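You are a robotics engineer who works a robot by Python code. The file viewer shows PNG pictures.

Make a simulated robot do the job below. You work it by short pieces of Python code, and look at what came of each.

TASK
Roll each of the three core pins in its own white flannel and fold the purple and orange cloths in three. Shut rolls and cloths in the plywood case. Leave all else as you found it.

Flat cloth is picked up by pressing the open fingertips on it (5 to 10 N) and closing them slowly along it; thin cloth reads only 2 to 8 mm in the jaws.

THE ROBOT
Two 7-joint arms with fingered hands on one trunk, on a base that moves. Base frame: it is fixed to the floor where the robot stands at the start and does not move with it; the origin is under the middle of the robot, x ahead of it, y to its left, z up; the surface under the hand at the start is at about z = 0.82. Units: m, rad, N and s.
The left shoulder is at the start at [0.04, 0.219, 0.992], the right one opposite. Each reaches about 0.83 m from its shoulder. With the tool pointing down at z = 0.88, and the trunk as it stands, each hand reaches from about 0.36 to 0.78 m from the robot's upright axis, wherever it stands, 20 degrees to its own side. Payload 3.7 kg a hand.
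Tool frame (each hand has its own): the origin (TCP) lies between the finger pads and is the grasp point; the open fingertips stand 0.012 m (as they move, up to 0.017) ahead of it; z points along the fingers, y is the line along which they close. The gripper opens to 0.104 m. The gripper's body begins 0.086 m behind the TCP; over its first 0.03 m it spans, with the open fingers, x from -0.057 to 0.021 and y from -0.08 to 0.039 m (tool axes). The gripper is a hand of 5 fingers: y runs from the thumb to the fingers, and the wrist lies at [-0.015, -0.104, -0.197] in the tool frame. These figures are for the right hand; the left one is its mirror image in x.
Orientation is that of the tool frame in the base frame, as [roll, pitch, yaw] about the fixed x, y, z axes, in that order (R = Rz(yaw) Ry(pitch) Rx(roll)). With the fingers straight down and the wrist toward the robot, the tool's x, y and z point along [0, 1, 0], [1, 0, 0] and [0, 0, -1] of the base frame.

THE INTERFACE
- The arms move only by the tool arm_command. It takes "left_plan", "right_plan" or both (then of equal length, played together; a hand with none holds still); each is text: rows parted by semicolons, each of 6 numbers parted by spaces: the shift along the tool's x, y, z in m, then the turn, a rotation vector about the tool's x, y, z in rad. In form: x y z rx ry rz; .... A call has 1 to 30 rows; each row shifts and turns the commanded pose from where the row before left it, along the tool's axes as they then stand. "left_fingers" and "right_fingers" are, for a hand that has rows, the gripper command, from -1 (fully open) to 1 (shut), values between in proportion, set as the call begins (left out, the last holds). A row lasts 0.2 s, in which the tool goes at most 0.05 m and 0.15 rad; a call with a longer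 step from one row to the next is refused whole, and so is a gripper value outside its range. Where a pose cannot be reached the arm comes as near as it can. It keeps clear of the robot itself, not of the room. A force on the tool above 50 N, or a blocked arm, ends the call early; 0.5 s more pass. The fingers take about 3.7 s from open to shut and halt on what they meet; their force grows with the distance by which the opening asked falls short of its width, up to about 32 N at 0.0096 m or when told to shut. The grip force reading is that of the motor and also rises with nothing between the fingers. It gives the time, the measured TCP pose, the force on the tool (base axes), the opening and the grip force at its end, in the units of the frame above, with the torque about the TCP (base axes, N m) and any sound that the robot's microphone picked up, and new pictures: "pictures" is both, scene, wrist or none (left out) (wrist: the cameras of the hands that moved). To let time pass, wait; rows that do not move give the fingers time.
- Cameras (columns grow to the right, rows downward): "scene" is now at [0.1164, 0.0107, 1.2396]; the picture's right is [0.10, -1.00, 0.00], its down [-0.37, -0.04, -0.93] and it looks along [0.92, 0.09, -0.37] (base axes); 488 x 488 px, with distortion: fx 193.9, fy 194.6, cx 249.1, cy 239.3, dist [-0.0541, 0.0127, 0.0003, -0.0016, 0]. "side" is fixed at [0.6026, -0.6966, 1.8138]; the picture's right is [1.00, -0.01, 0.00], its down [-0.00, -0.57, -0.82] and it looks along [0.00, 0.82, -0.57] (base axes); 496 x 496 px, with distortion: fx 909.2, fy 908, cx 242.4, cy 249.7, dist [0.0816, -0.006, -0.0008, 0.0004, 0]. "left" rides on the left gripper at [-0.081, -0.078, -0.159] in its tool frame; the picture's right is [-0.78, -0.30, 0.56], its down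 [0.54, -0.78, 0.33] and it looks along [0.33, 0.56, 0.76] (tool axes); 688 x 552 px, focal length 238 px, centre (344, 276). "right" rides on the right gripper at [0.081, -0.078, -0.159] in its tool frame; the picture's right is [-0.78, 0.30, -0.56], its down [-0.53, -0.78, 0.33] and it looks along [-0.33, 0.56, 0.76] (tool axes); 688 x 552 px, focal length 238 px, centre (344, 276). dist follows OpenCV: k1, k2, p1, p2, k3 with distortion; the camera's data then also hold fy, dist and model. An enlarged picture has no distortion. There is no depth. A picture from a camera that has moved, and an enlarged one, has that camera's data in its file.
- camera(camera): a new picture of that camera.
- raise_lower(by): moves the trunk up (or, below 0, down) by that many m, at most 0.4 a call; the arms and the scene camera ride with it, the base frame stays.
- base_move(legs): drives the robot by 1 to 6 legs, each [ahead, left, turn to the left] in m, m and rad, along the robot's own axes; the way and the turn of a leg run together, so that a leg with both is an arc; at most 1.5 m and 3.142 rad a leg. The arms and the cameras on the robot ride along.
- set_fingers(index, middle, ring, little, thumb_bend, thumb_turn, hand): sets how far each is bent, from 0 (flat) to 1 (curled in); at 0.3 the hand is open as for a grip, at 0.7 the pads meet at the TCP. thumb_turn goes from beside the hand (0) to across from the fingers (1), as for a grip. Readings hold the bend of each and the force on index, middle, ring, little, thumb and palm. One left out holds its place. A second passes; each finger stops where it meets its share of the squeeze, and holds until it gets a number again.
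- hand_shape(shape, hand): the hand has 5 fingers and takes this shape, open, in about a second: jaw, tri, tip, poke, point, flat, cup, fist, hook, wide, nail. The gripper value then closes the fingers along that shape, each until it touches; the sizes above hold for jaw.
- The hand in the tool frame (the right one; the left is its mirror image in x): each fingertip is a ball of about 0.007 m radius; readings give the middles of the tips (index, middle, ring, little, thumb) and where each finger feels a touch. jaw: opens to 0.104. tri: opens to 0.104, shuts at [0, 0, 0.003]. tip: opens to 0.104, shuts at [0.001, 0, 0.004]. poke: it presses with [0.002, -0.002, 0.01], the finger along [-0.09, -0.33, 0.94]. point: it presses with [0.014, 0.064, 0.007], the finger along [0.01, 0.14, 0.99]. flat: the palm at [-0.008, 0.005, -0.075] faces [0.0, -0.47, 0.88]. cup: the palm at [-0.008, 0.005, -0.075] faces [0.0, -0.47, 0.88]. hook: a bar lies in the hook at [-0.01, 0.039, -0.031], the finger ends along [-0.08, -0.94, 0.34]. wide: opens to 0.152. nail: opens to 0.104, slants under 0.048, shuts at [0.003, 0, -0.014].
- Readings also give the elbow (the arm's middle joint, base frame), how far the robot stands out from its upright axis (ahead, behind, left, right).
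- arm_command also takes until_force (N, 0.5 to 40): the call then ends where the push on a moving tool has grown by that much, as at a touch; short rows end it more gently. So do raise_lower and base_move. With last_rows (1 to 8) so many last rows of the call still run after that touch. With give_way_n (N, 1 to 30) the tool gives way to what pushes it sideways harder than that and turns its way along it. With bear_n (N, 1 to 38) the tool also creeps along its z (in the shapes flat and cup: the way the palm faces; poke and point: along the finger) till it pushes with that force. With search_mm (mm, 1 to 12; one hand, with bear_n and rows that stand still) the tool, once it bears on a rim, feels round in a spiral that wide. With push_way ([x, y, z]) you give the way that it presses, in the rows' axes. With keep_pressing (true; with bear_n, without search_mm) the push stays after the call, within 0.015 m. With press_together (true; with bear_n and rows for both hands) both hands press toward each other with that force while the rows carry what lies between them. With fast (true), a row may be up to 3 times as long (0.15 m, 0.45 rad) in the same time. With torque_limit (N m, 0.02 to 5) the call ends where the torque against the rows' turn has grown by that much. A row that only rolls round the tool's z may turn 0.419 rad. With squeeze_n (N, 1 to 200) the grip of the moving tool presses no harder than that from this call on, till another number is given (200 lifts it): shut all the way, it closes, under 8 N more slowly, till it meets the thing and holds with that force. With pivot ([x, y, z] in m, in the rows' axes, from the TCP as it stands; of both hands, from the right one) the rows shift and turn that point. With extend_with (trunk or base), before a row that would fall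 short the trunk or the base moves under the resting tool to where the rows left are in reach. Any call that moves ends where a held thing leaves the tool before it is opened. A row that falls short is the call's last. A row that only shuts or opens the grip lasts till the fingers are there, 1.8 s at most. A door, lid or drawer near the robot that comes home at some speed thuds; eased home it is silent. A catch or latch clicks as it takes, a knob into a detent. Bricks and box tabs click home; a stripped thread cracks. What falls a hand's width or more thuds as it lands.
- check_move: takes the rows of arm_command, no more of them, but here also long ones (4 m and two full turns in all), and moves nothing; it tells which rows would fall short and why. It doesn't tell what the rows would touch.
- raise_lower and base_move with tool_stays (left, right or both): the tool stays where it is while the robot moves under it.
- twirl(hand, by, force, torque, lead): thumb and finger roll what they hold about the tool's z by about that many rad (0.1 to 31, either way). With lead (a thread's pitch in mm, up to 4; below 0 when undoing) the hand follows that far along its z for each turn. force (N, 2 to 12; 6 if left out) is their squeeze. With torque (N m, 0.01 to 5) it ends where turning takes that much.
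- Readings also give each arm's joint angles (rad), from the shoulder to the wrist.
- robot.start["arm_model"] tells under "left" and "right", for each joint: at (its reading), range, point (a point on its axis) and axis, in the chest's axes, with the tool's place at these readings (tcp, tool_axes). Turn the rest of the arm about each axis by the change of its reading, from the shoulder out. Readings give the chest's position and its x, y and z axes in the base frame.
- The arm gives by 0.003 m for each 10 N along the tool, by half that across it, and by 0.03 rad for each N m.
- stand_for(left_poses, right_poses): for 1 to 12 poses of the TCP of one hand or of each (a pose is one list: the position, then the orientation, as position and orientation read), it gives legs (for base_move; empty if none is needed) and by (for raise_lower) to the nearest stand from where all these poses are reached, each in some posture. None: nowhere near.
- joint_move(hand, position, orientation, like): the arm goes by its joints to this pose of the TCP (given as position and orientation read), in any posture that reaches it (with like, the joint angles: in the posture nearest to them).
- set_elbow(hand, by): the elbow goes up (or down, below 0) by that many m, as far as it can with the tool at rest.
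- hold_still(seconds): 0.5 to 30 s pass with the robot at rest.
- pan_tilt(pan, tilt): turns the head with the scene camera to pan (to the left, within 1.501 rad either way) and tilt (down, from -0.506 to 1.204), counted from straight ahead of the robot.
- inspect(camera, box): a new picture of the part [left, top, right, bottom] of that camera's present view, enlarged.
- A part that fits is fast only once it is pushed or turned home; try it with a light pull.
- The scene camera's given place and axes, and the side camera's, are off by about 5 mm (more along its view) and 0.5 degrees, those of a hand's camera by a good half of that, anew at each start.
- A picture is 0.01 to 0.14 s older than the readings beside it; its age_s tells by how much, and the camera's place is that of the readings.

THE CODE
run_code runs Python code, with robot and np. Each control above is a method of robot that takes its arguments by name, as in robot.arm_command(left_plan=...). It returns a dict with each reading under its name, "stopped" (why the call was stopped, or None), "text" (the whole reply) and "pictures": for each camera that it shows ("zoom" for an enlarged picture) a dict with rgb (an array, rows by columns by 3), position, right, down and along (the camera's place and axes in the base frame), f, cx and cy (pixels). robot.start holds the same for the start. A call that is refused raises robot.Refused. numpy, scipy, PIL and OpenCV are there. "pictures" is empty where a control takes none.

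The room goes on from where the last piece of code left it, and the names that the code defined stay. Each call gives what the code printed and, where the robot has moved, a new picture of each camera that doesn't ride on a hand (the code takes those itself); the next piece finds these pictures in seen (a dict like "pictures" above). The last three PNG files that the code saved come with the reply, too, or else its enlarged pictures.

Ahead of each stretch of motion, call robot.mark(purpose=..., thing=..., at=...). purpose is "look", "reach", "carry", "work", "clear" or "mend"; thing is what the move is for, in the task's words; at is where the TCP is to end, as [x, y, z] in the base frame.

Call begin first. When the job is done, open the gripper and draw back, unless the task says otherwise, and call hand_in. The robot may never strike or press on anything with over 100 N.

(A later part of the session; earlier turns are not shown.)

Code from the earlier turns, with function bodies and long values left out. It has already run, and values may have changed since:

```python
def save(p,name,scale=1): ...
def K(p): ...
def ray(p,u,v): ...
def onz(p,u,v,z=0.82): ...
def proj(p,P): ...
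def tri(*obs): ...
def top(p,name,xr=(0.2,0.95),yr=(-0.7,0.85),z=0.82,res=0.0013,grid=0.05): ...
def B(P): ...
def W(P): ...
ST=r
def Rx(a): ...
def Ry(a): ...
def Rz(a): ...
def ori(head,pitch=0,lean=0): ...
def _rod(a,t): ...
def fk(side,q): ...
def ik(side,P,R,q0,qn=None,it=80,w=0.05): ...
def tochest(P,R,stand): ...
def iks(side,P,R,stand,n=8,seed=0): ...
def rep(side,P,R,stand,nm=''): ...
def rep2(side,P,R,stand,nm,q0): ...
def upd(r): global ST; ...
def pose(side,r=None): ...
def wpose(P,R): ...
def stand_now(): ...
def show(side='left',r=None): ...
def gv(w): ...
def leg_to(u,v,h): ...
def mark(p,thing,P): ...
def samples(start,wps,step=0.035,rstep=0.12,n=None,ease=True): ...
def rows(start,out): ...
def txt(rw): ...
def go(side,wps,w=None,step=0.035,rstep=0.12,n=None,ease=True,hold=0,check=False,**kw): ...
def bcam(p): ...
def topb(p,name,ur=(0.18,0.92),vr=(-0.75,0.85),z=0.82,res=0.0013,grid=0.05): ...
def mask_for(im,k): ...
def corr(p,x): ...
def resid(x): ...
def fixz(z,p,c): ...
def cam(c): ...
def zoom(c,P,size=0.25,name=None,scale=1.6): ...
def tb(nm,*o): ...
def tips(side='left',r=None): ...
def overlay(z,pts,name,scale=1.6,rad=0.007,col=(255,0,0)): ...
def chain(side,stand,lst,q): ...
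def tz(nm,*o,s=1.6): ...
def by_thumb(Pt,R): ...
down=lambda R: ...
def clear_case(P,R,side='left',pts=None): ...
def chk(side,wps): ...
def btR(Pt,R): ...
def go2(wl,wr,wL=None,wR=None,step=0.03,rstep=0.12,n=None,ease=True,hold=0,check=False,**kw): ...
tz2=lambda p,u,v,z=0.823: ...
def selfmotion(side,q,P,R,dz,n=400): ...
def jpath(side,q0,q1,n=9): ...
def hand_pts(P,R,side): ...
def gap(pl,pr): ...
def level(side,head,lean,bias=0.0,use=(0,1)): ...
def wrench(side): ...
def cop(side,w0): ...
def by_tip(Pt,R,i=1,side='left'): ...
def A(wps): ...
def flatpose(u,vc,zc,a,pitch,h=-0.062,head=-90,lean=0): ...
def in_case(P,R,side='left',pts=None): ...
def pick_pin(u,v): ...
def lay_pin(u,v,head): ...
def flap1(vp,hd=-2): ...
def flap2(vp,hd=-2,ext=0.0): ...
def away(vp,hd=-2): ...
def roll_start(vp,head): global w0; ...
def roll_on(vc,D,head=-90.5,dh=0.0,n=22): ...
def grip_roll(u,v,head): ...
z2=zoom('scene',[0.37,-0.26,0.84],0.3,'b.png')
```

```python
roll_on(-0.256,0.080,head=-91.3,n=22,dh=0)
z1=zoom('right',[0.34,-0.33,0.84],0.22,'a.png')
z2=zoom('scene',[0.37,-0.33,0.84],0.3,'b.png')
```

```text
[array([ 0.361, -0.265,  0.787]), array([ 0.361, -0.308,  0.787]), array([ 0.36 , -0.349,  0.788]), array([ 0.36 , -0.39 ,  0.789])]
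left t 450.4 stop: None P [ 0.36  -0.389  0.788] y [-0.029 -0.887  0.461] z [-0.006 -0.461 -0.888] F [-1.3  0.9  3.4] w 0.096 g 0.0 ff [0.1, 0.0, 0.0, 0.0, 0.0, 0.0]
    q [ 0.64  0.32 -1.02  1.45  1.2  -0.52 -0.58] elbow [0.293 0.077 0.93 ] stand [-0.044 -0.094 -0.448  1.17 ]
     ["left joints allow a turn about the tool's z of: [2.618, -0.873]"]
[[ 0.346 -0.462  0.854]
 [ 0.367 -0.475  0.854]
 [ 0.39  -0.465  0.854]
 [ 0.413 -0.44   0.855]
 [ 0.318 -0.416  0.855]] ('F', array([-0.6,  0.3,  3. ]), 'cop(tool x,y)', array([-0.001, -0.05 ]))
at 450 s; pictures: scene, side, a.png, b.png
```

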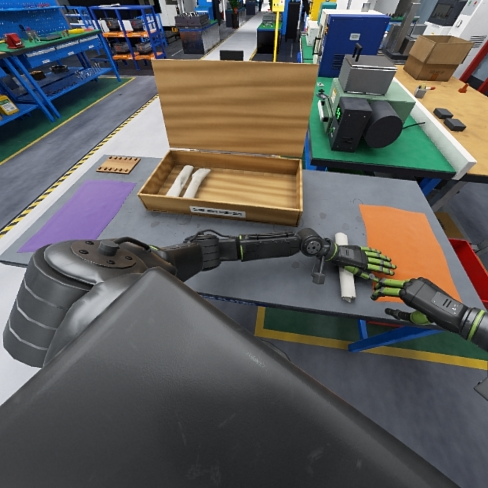

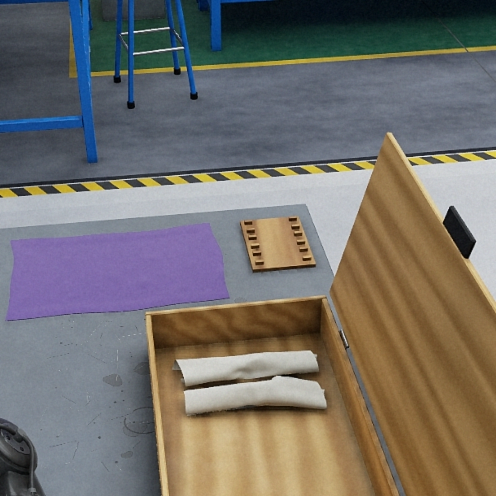

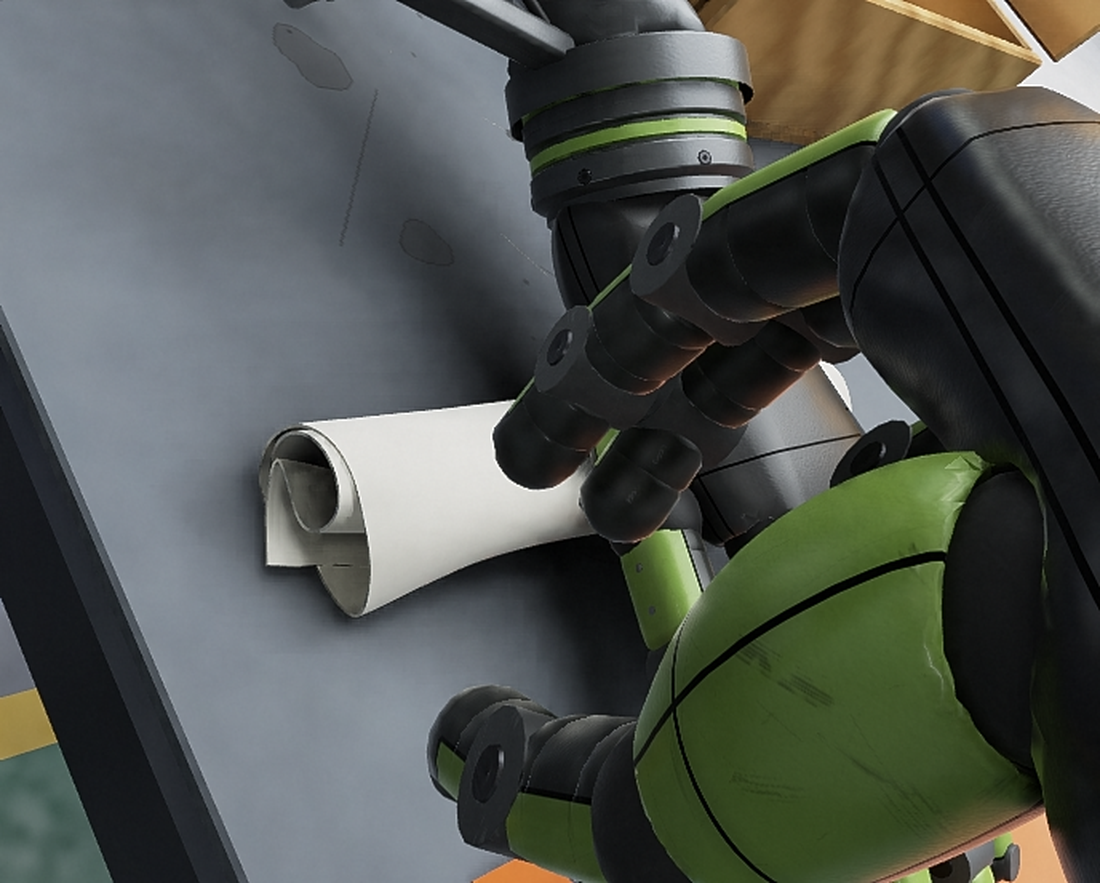

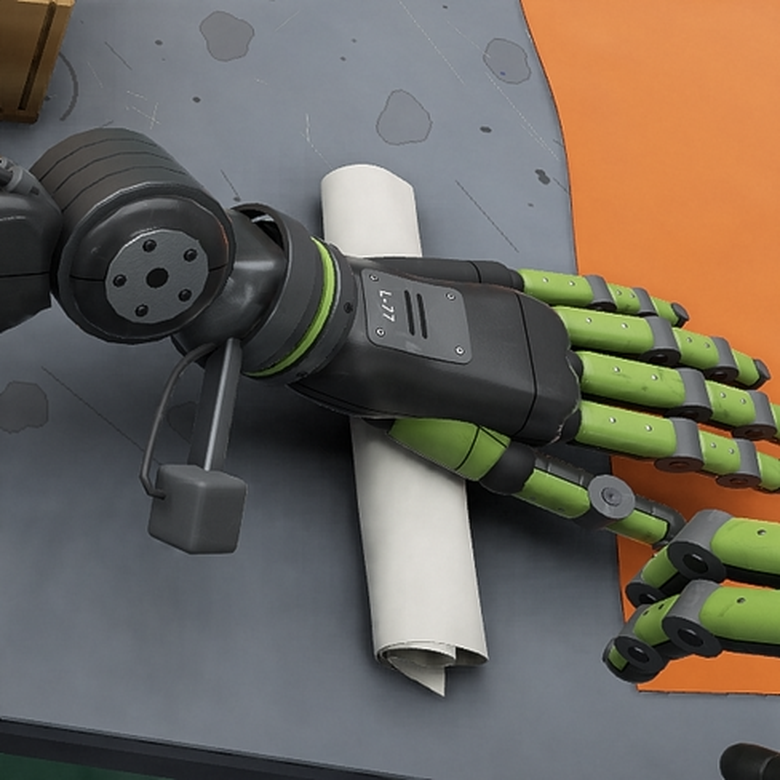

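```python
P,R=pose('left')
wp=[(P+[0,0.002,0.022],R),([0.364,-0.358,0.86],ori(-91,-12,0)),([0.37,-0.333,0.888],ori(-90,0,0))]
mark('reach','third roll',[0.37,-0.333,0.837])
go('left',wp,step=0.025)
upd(robot.hand_shape(shape='tri',hand='left'))
z1=zoom('right',[0.35,-0.33,0.84],0.22,'a.png')
z2=zoom('scene',[0.37,-0.33,0.84],0.28,'b.png')
z3=zoom('left',[0.37,-0.33,0.84],0.26,'c.png')
```

```text
left t 452.3 stop: None P [ 0.369 -0.332  0.887] y [ 0.007 -1.     0.006] z [ 0.005 -0.006 -1.   ] F [-0.4  0.3 -0.1] w 0.096 g 0.2 ff [0.0, 0.0, 0.1, 0.1, 0.1, 0.1]
    q [ 0.94  0.34 -1.01  1.69  1.   -1.25 -0.04] elbow [0.353 0.056 1.   ] stand [-0.044 -0.094 -0.448  1.17 ]
     ["left joints allow a turn about the tool's z of: [2.094, -1.571]"]
at 453 s; pictures: scene, side, a.png, b.png, c.png
```

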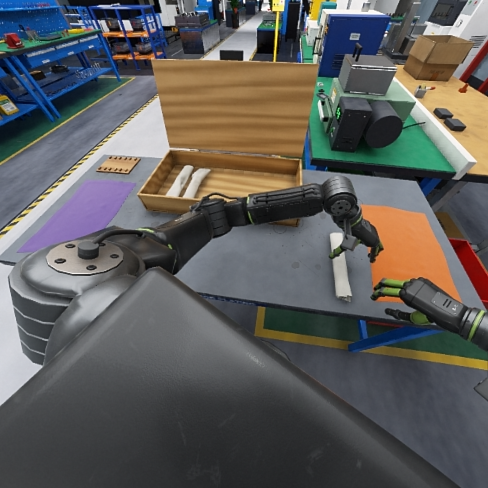

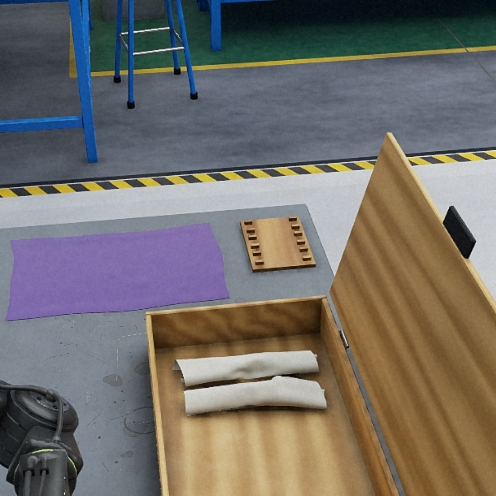

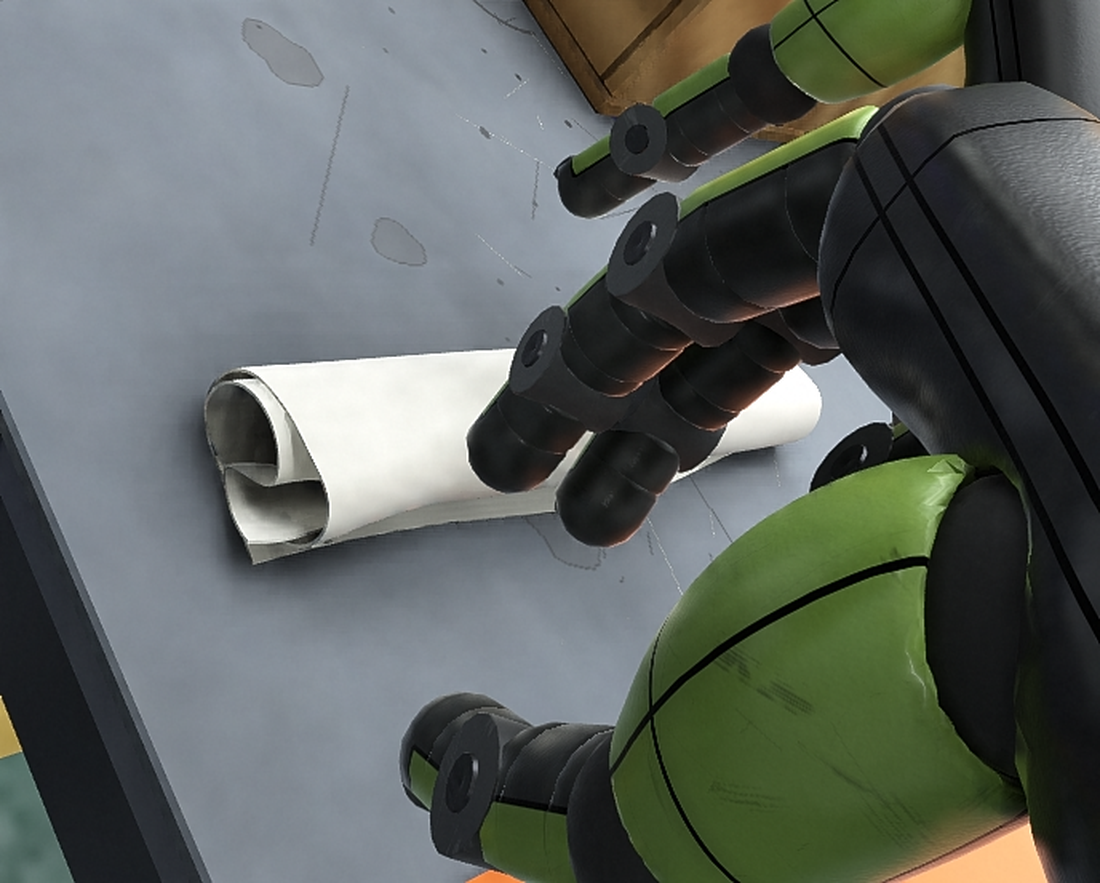

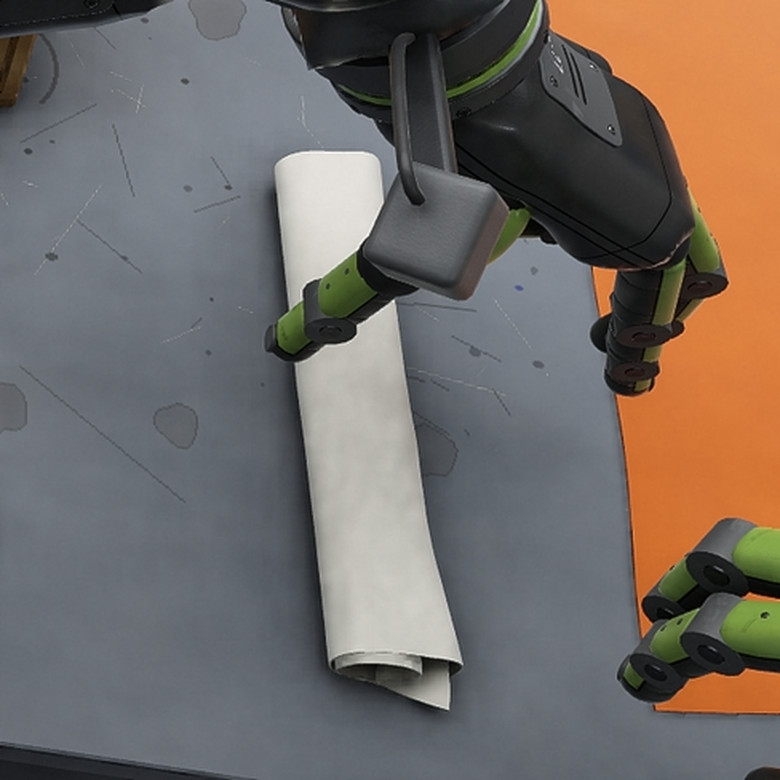

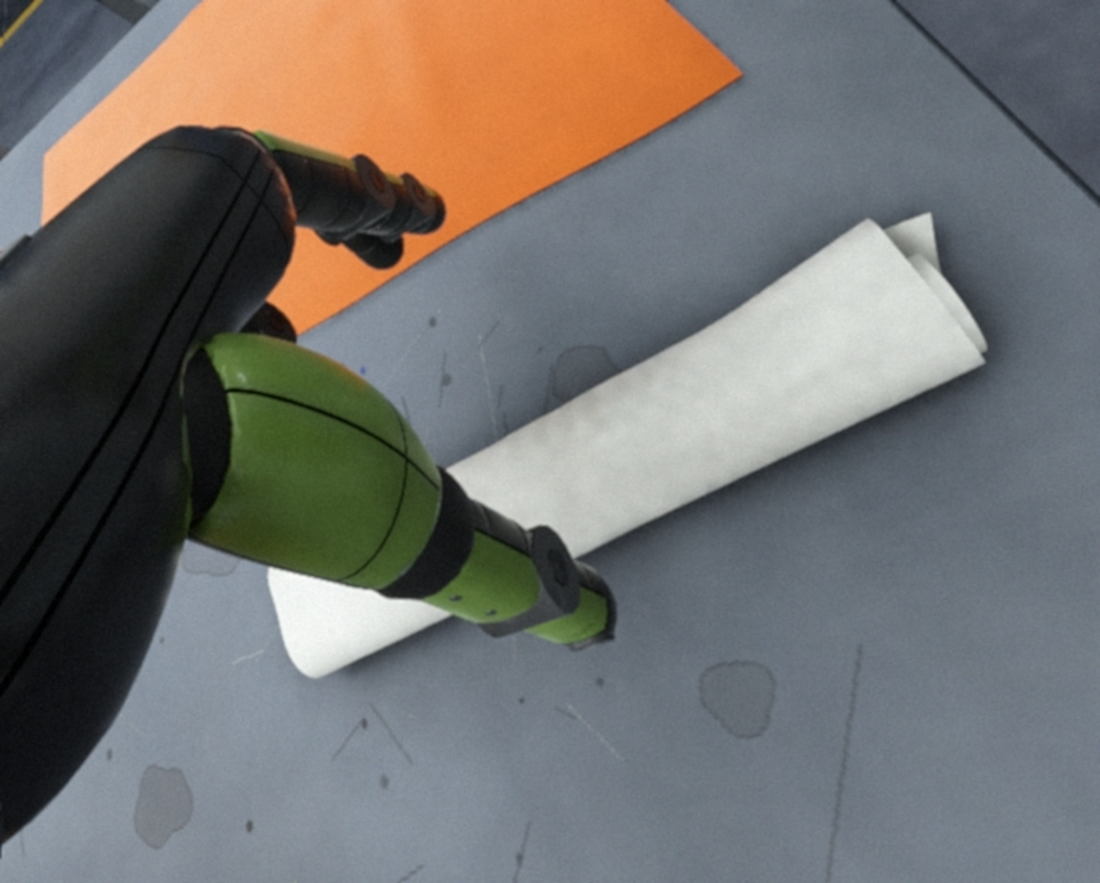

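```python
M={}
for nm,(x,y),zz in [('bn',(324,620),0.838),('fn',(450,620),0.838),('bm',(302,420),0.838),('fm',(413,420),0.838),('bf',(278,225),0.838),('ff',(382,190),0.838),('en',(385,655),0.852),('ef',(325,152),0.848)]:
    M[nm]=B(onz(z2,x/1.6,y/1.6,zz));print(nm,M[nm].round(3))
```

```text
bn [ 0.275 -0.298  0.838]
fn [ 0.282 -0.341  0.838]
bm [ 0.353 -0.298  0.838]
fm [ 0.359 -0.339  0.838]
bf [ 0.443 -0.297  0.838]
ff [ 0.467 -0.341  0.838]
en [ 0.26  -0.311  0.852]
ef [ 0.476 -0.316  0.848]
at 453 s; pictures: none, as the robot has not moved
```

```python
Rg=ori(-90,0,0)
go('left',[([0.370,-0.318,0.864],Rg),([0.370,-0.317,0.846],Rg)],w=0.06,n=8)
go('left',[([0.370,-0.317,0.833],Rg)],n=3,ease=False,until_force=2.5)
go('left',[],hold=10,w=0.0,squeeze_n=14,bear_n=3)
print(np.array(ST['left_fingertips']).round(4)[[0,1,4]],ST['left_touch'])
assert ST['left_grasp_force']>10
go('left',[([0.370,-0.317,0.866],ori(-90,5,0))],n=6,ease=False)
print(np.array(ST['left_fingertips']).round(4)[[0,1,4]],ST['left_touch'],wrench('left'))
z1=zoom('right',[0.35,-0.315,0.85],0.22,'a.png')
z2=zoom('scene',[0.37,-0.315,0.86],0.26,'b.png')
z3=zoom('left',[0.37,-0.315,0.86],0.22,'c.png')
```

```text
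left t 455.7 stop: None P [ 0.37  -0.317  0.846] y [-0.004 -1.    -0.006] z [ 0.003  0.006 -1.   ] F [-0.2  0.4  0.2] w 0.0604 g 0.1 ff [0.0, 0.0, 0.0, 0.0, 0.0, 0.0]
    q [ 0.87  0.38 -1.03  1.67  0.98 -1.18 -0.09] elbow [0.343 0.072 0.984] stand [-0.044 -0.094 -0.448  1.17 ]
     ["left joints allow a turn about the tool's z of: [2.618, -1.745]"]
left t 457.1 stop: stopped in row 3 (left hand): the force on the tool changed by as much as was asked; the commanded pose now lies on the row's line, as far along as the tool got P [ 0.371 -0.317  0.836] y [-0.004 -1.     0.006] z [-0.005 -0.006 -1.   ] F [-0.2  0.5  1.5] w 0.0604 g 0.0 ff [0.0, 1.3, 0.0, 0.0, 0.0, 0.0]
    q [ 0.85  0.38 -1.03  1.66  0.99 -1.15 -0.12] elbow [0.339 0.075 0.98 ] stand [-0.044 -0.094 -0.448  1.17 ]
     ["left joints allow a turn about the tool's z of: [2.269, -1.745]", "stopped in row 3 (left hand): the force on the tool changed by as much as was asked; the commanded pose now lies on the row's line, as far along as the tool got"]
left t 461.4 stop: None P [ 0.37  -0.316  0.837] y [-0.002 -1.     0.006] z [-0.005 -0.006 -1.   ] F [0.6 1.5 3.2] w 0.0122 g 13.8 ff [0.2, 0.3, 0.1, 0.0, 1.5, 0.1]
    q [ 0.85  0.38 -1.03  1.66  0.99 -1.15 -0.11] elbow [0.34  0.076 0.98 ] stand [-0.044 -0.094 -0.448  1.17 ]
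     ["left joints allow a turn about the tool's z of: [2.269, -1.745]"]
[[-0.01   0.012  0.005]
 [ 0.008  0.012  0.004]
 [ 0.002 -0.024  0.004]] [None, None, None, None, [0.0, -0.0206, 0.0056]]
left t 463.3 stop: None P [ 0.37  -0.318  0.864] y [ 0.005 -0.996 -0.09 ] z [ 0.007  0.09  -0.996] F [-0.   0.5 -4.5] w 0.0114 g 14.0 ff [0.2, 0.2, 0.1, 0.1, 1.0, 0.0]
    q [ 0.94  0.33 -1.05  1.65  1.   -1.3  -0.05] elbow [0.351 0.054 0.999] stand [-0.044 -0.094 -0.448  1.17 ]
     ["left joints allow a turn about the tool's z of: [1.92, -3.142]"]
[[-0.009  0.012  0.006]
 [ 0.008  0.012  0.004]
 [ 0.002 -0.023  0.004]] [None, None, None, None, [-0.0005, -0.0157, 0.0034]] (array([-0.027,  0.509, -4.5  ]), array([-0.116, -0.034,  0.02 ]))
at 467 s; pictures: scene, side, a.png, b.png, c.png
```

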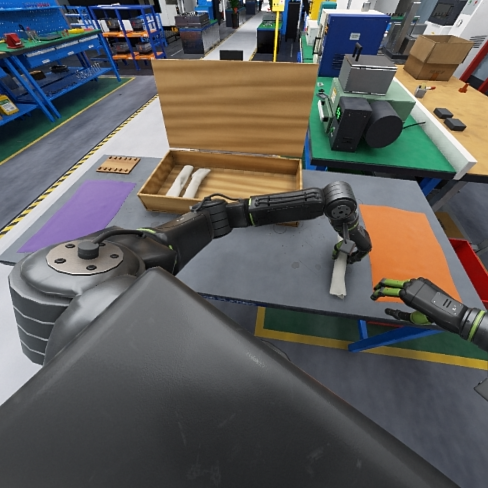

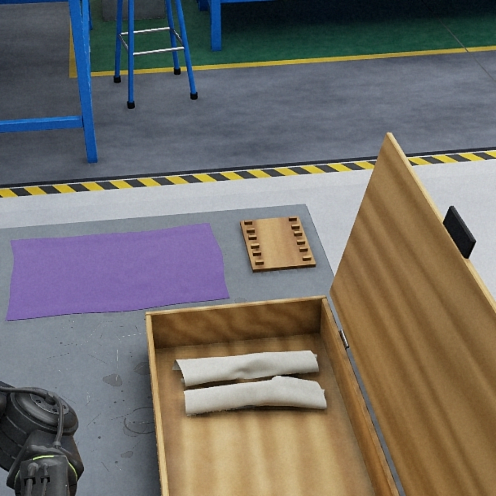

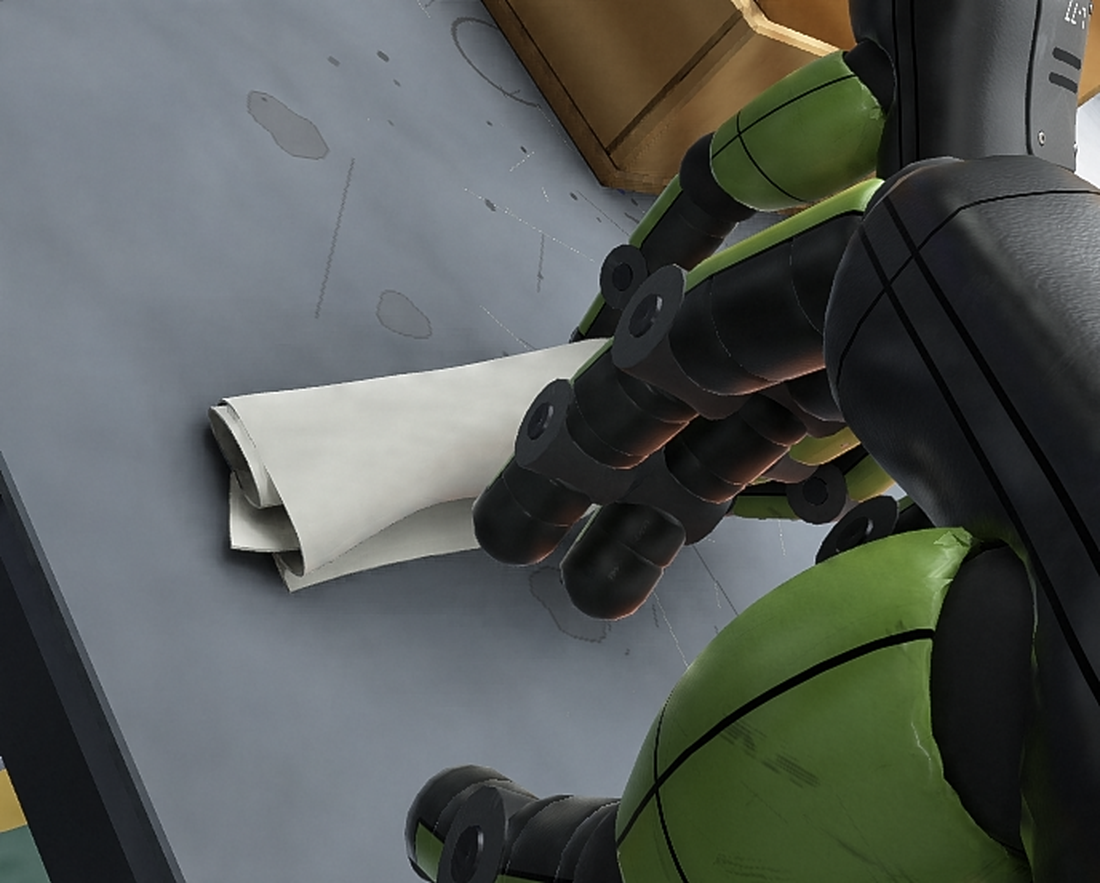

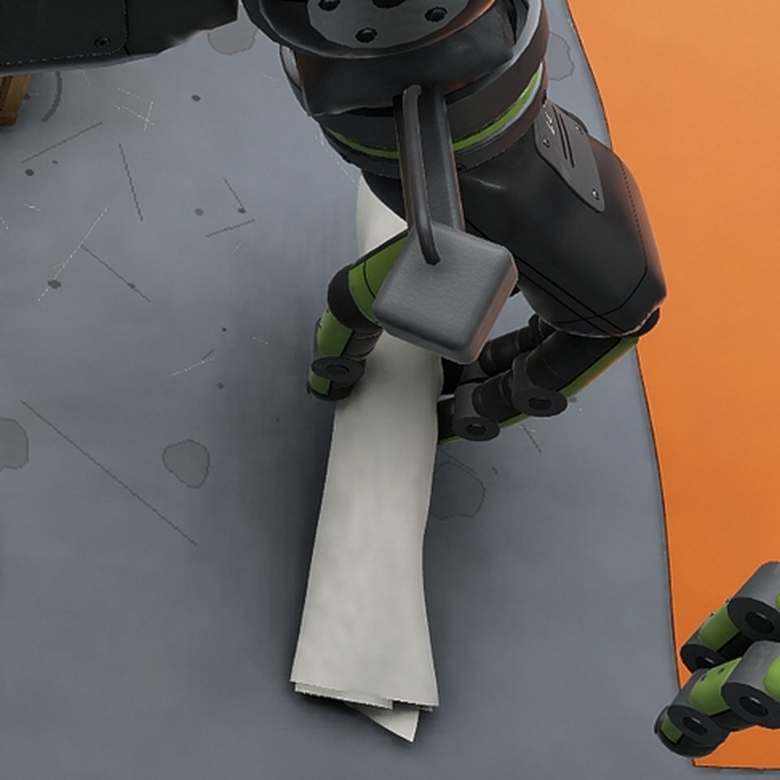

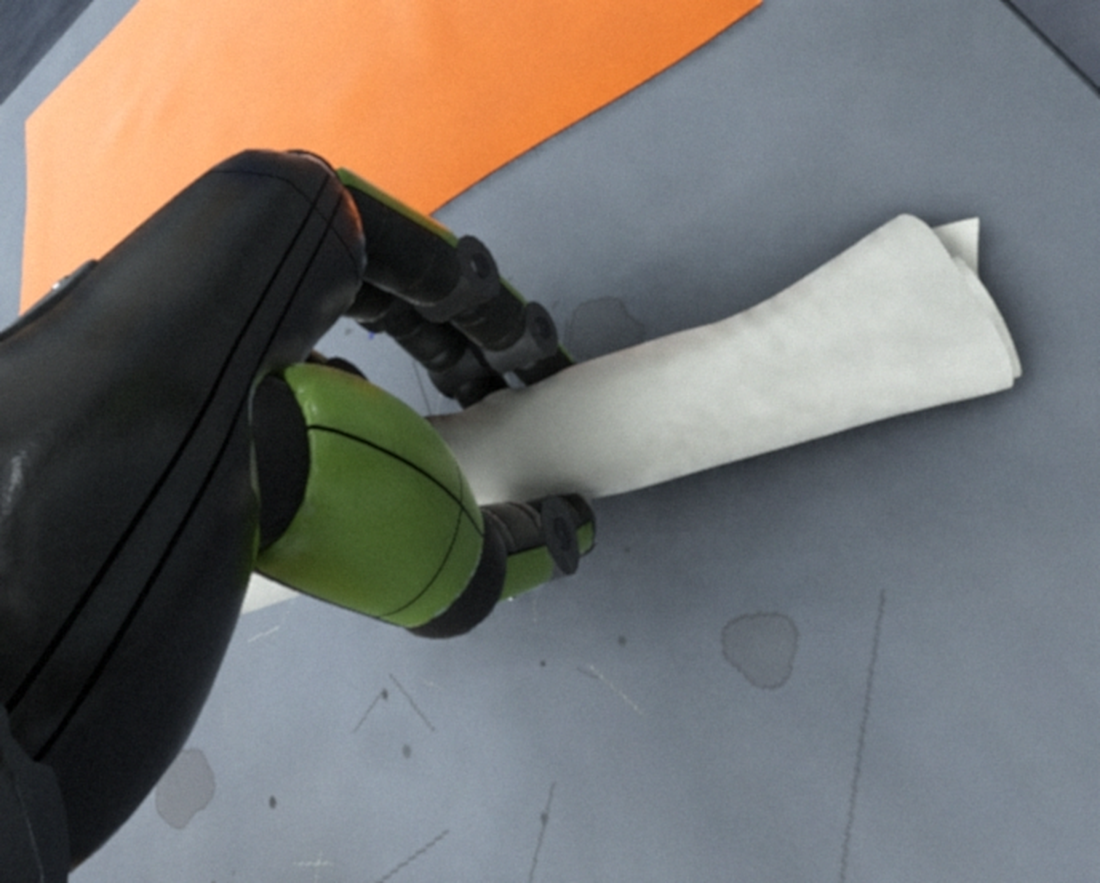

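```python
tz('near back corner',(z2,292,683),(z3,1011,388),(z1,226,399))
tz('near front corner',(z2,438,706),(z3,905,214),(z1,305,573))
tz('inner corner',(z2,413,741),(z3,978,218),(z1,231,548))
z4=zoom('right',[0.43,-0.32,0.88],0.2,'a.png')
z5=zoom('scene',[0.45,-0.32,0.88],0.14,'b.png')
z6=zoom('left',[0.45,-0.32,0.88],0.14,'c.png')
```

```text
near back corner [ 0.275 -0.284  0.83 ] [0.0027, 0.0015, 0.0015]
near front corner [ 0.271 -0.33   0.832] [0.0014, 0.001, 0.0007]
inner corner [ 0.259 -0.321  0.83 ] [0.0011, 0.0012, 0.0008]
at 472 s; pictures: a.png, b.png, c.png
```

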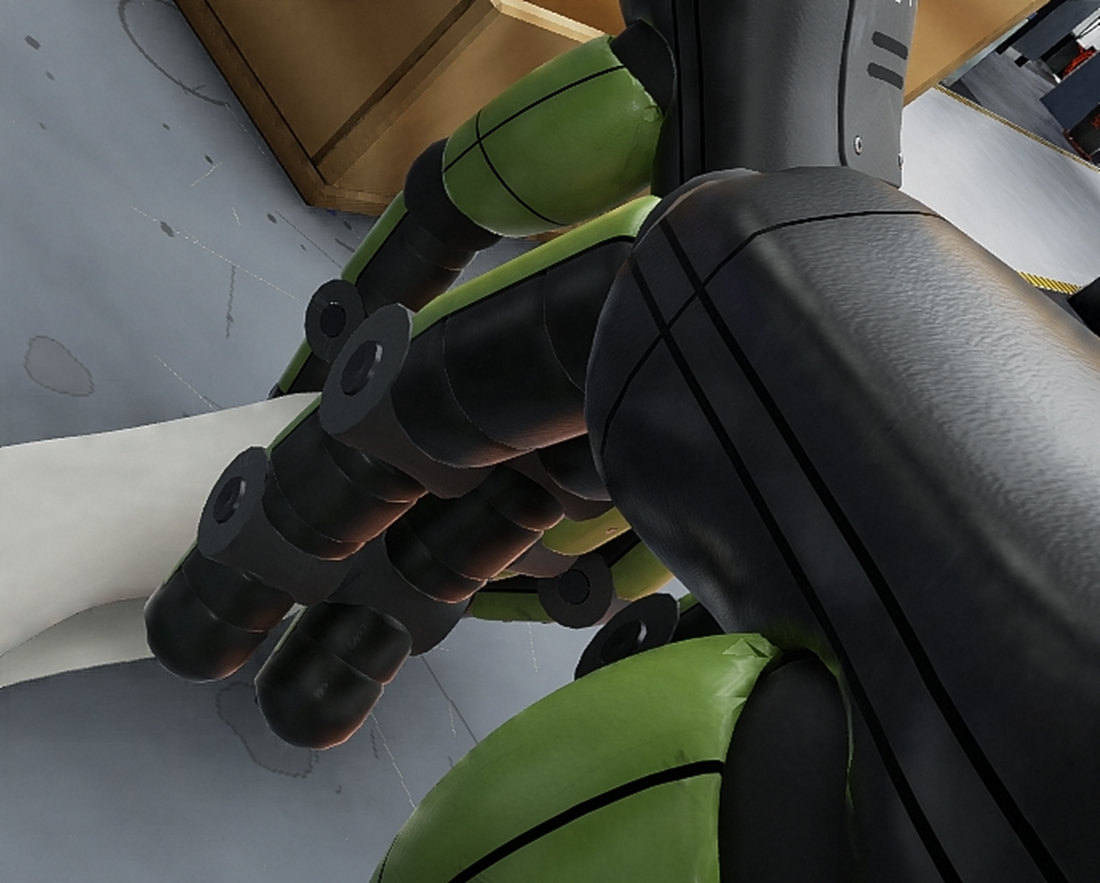

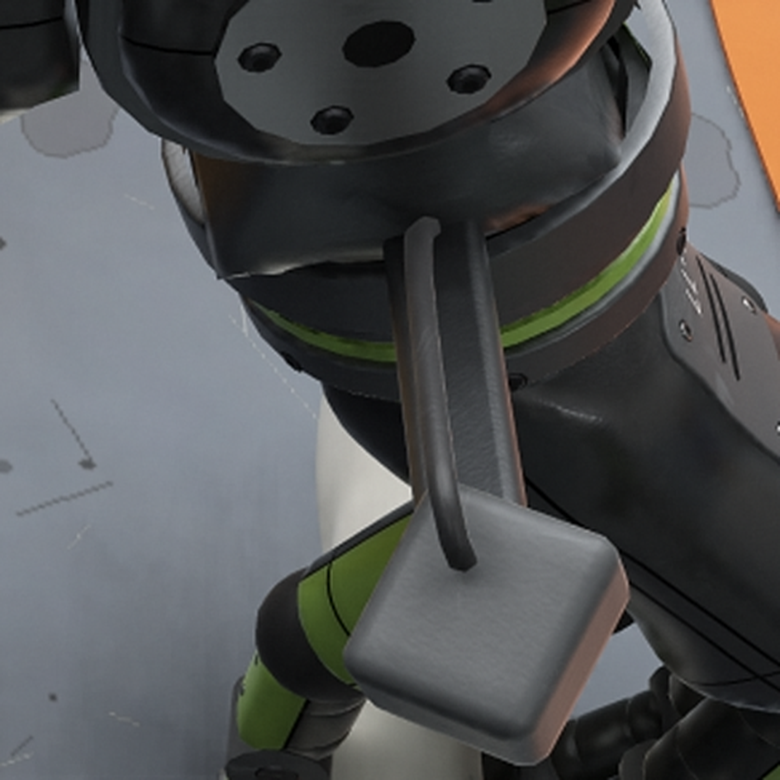

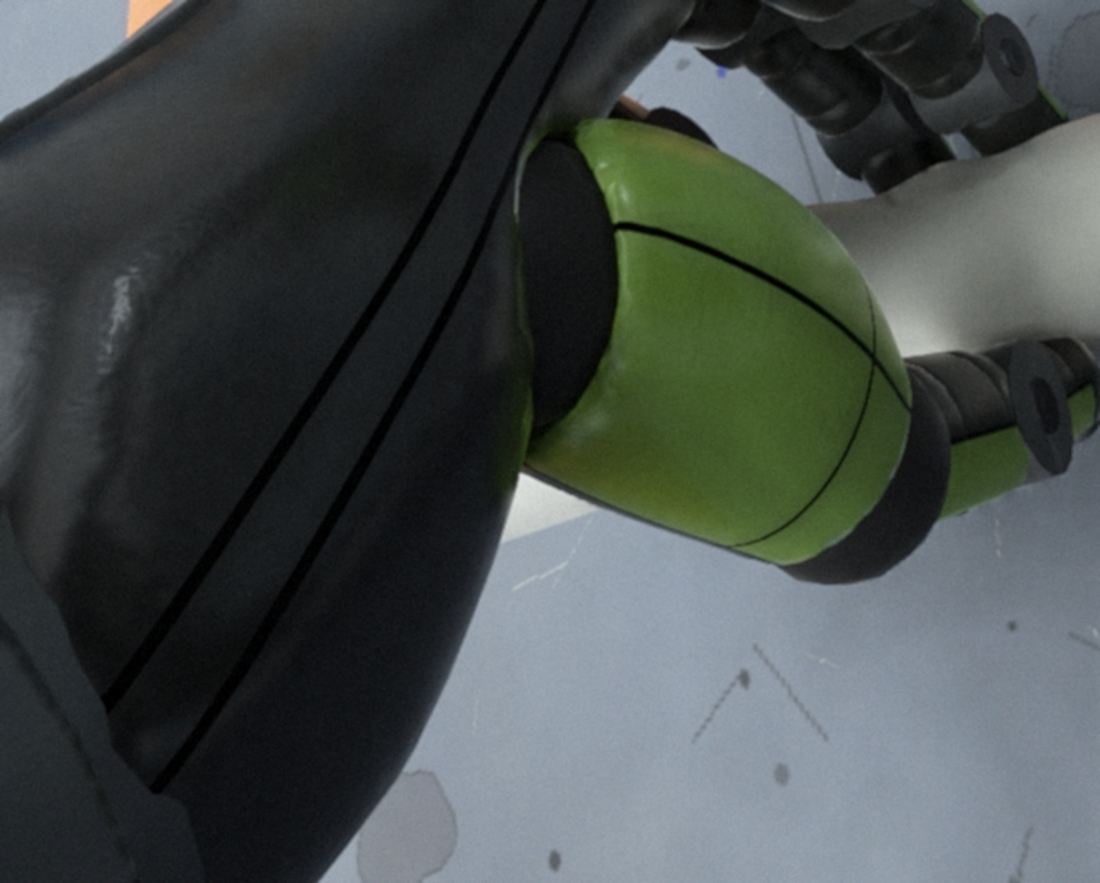

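```python
show('left'); show('right'); print(stand_now())
```

```text
left t 463.3 stop: None P [ 0.37  -0.318  0.864] y [ 0.005 -0.996 -0.09 ] z [ 0.007  0.09  -0.996] F [-0.   0.5 -4.5] w 0.0114 g 14.0 ff [0.2, 0.2, 0.1, 0.1, 1.0, 0.0]
    q [ 0.94  0.33 -1.05  1.65  1.   -1.3  -0.05] elbow [0.351 0.054 0.999] stand [-0.044 -0.094 -0.448  1.17 ]
     ["left joints allow a turn about the tool's z of: [1.92, -3.142]"]
right t 463.3 stop: None P [ 0.233 -0.382  0.9  ] y [0.658 0.67  0.343] z [ 0.245  0.241 -0.939] F [0.2 1.2 0.5] w 0.0286 g 0.0 ff [0.0, 0.0, 0.0, 0.0, 0.0, 0.0]
    q [ 0.46  1.12 -0.71  2.15  1.66 -0.74 -0.65] elbow [-0.155 -0.597  1.044] stand [-0.044 -0.094 -0.448  1.17 ]
     ["left joints allow a turn about the tool's z of: [1.92, -3.142]"]
(np.float64(-0.04442907780877607), np.float64(-0.09386536658992879), -0.44799999999999995, 1.1705)
at 472 s; pictures: none, as the robot has not moved
```

```python
z1=zoom('scene',np.array([0.37,-0.32,0.84]),0.36,'a.png')
pl=cam('left'); save(pl,'b.png',1.4)
pr=cam('right'); save(pr,'c.png',1.4)
print(tips('left').round(4))
```

```text
[[ 0.361 -0.33   0.857]
 [ 0.379 -0.329  0.859]
 [ 0.395 -0.32   0.93 ]
 [ 0.407 -0.319  0.936]
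 [ 0.372 -0.294  0.862]]
at 472 s; pictures: a.png, b.png, c.png
```

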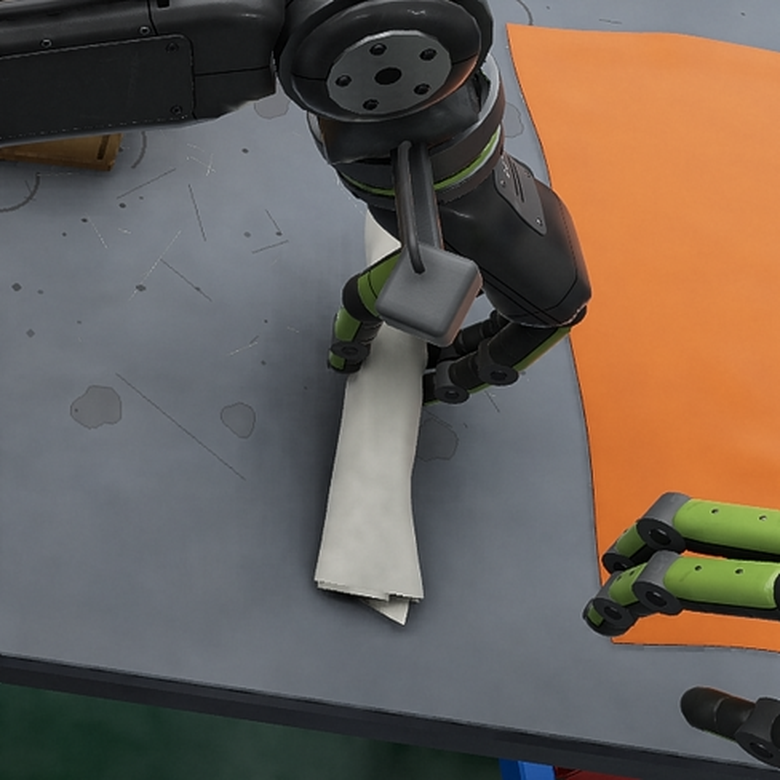

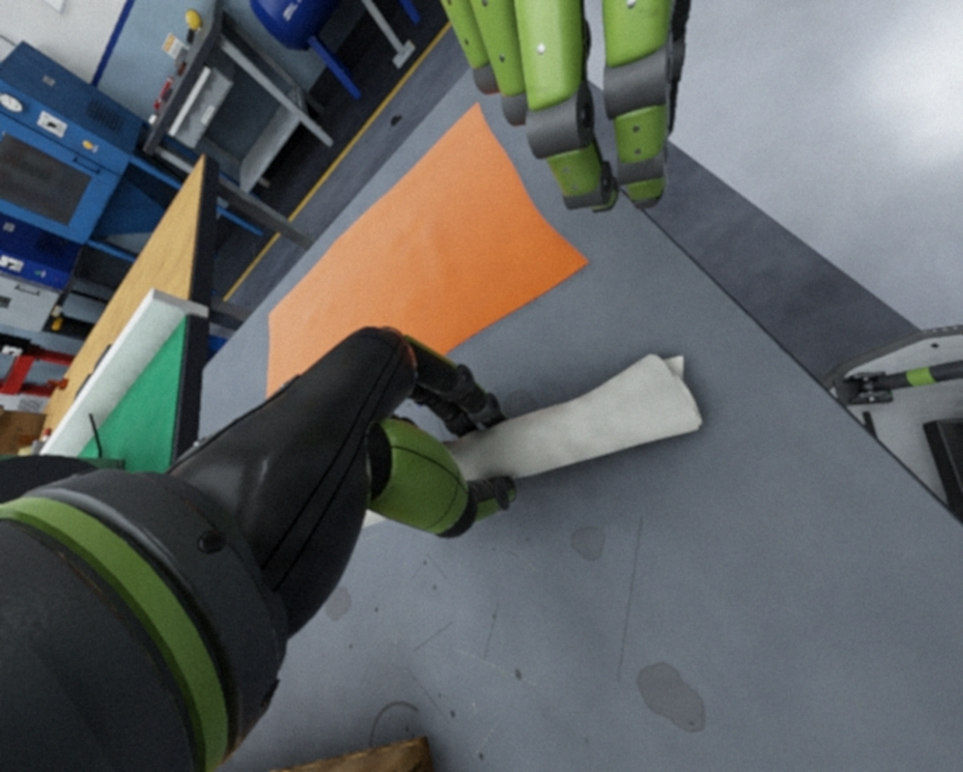

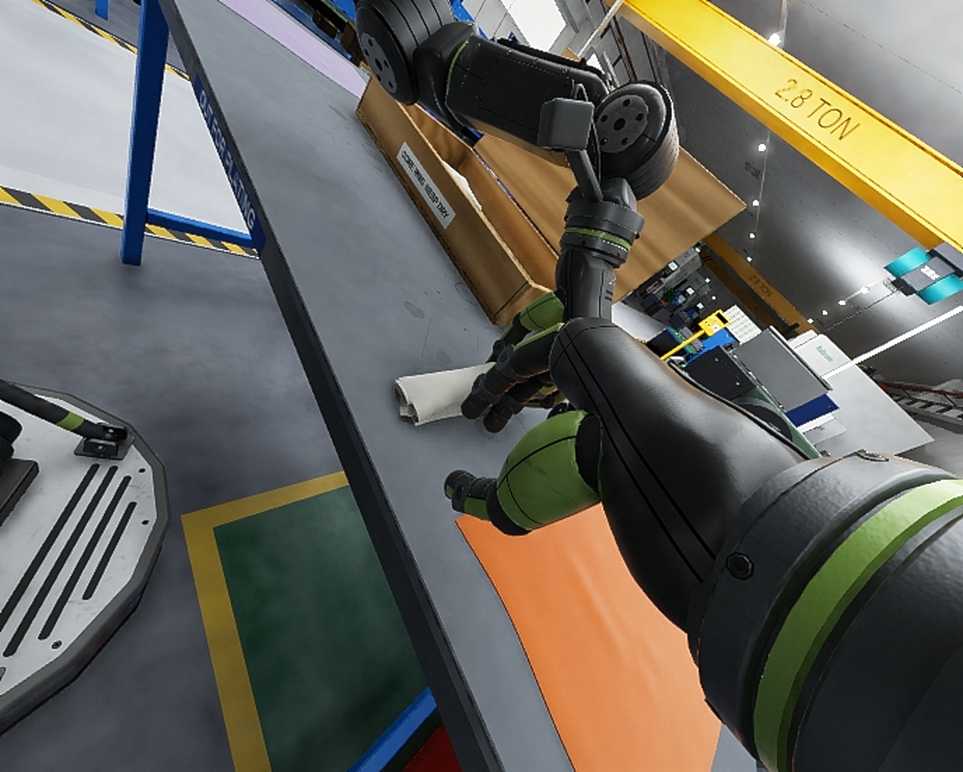

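```python
R0=ori(-90,0,0)
mark('mend','third core pin roll',np.array([0.370,-0.318,0.838]))
r=go('left',[(np.array([0.370,-0.318,0.838]),R0)],n=6,until_force=3)
r=go('left',[],hold=6,w=0.06,squeeze_n=200)
z1=zoom('scene',np.array([0.37,-0.32,0.84]),0.36,'a.png')
zl=zoom('left',np.array([0.37,-0.32,0.84]),0.30,'b.png')
pr=zoom('right',np.array([0.33,-0.32,0.84]),0.30,'c.png')
print(tips('left').round(4))
```

```text
left t 473.2 stop: None P [ 0.37  -0.317  0.84 ] y [ 0.003 -1.    -0.006] z [-0.005  0.006 -1.   ] F [-0.2  0.3 -2.8] w 0.0109 g 13.7 ff [0.2, 0.2, 0.0, 0.0, 0.8, 0.0]
    q [ 0.86  0.37 -1.03  1.66  0.98 -1.17 -0.1 ] elbow [0.341 0.072 0.981] stand [-0.044 -0.094 -0.448  1.17 ]
     ["left joints allow a turn about the tool's z of: [2.269, -1.745]"]
left t 475.3 stop: None P [ 0.37  -0.317  0.84 ] y [ 0.003 -1.    -0.006] z [-0.004  0.006 -1.   ] F [-0.1  0.3  0.1] w 0.0589 g 0.0 ff [0.0, 0.0, 0.0, 0.1, 0.0, 0.0]
    q [ 0.86  0.37 -1.03  1.66  0.98 -1.17 -0.1 ] elbow [0.341 0.072 0.981] stand [-0.044 -0.094 -0.448  1.17 ]
     ["left joints allow a turn about the tool's z of: [2.269, -1.745]"]
[[ 0.361 -0.354  0.835]
 [ 0.379 -0.354  0.836]
 [ 0.396 -0.31   0.895]
 [ 0.406 -0.31   0.902]
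 [ 0.37  -0.28   0.837]]
at 475 s; pictures: scene, side, a.png, b.png, c.png
```

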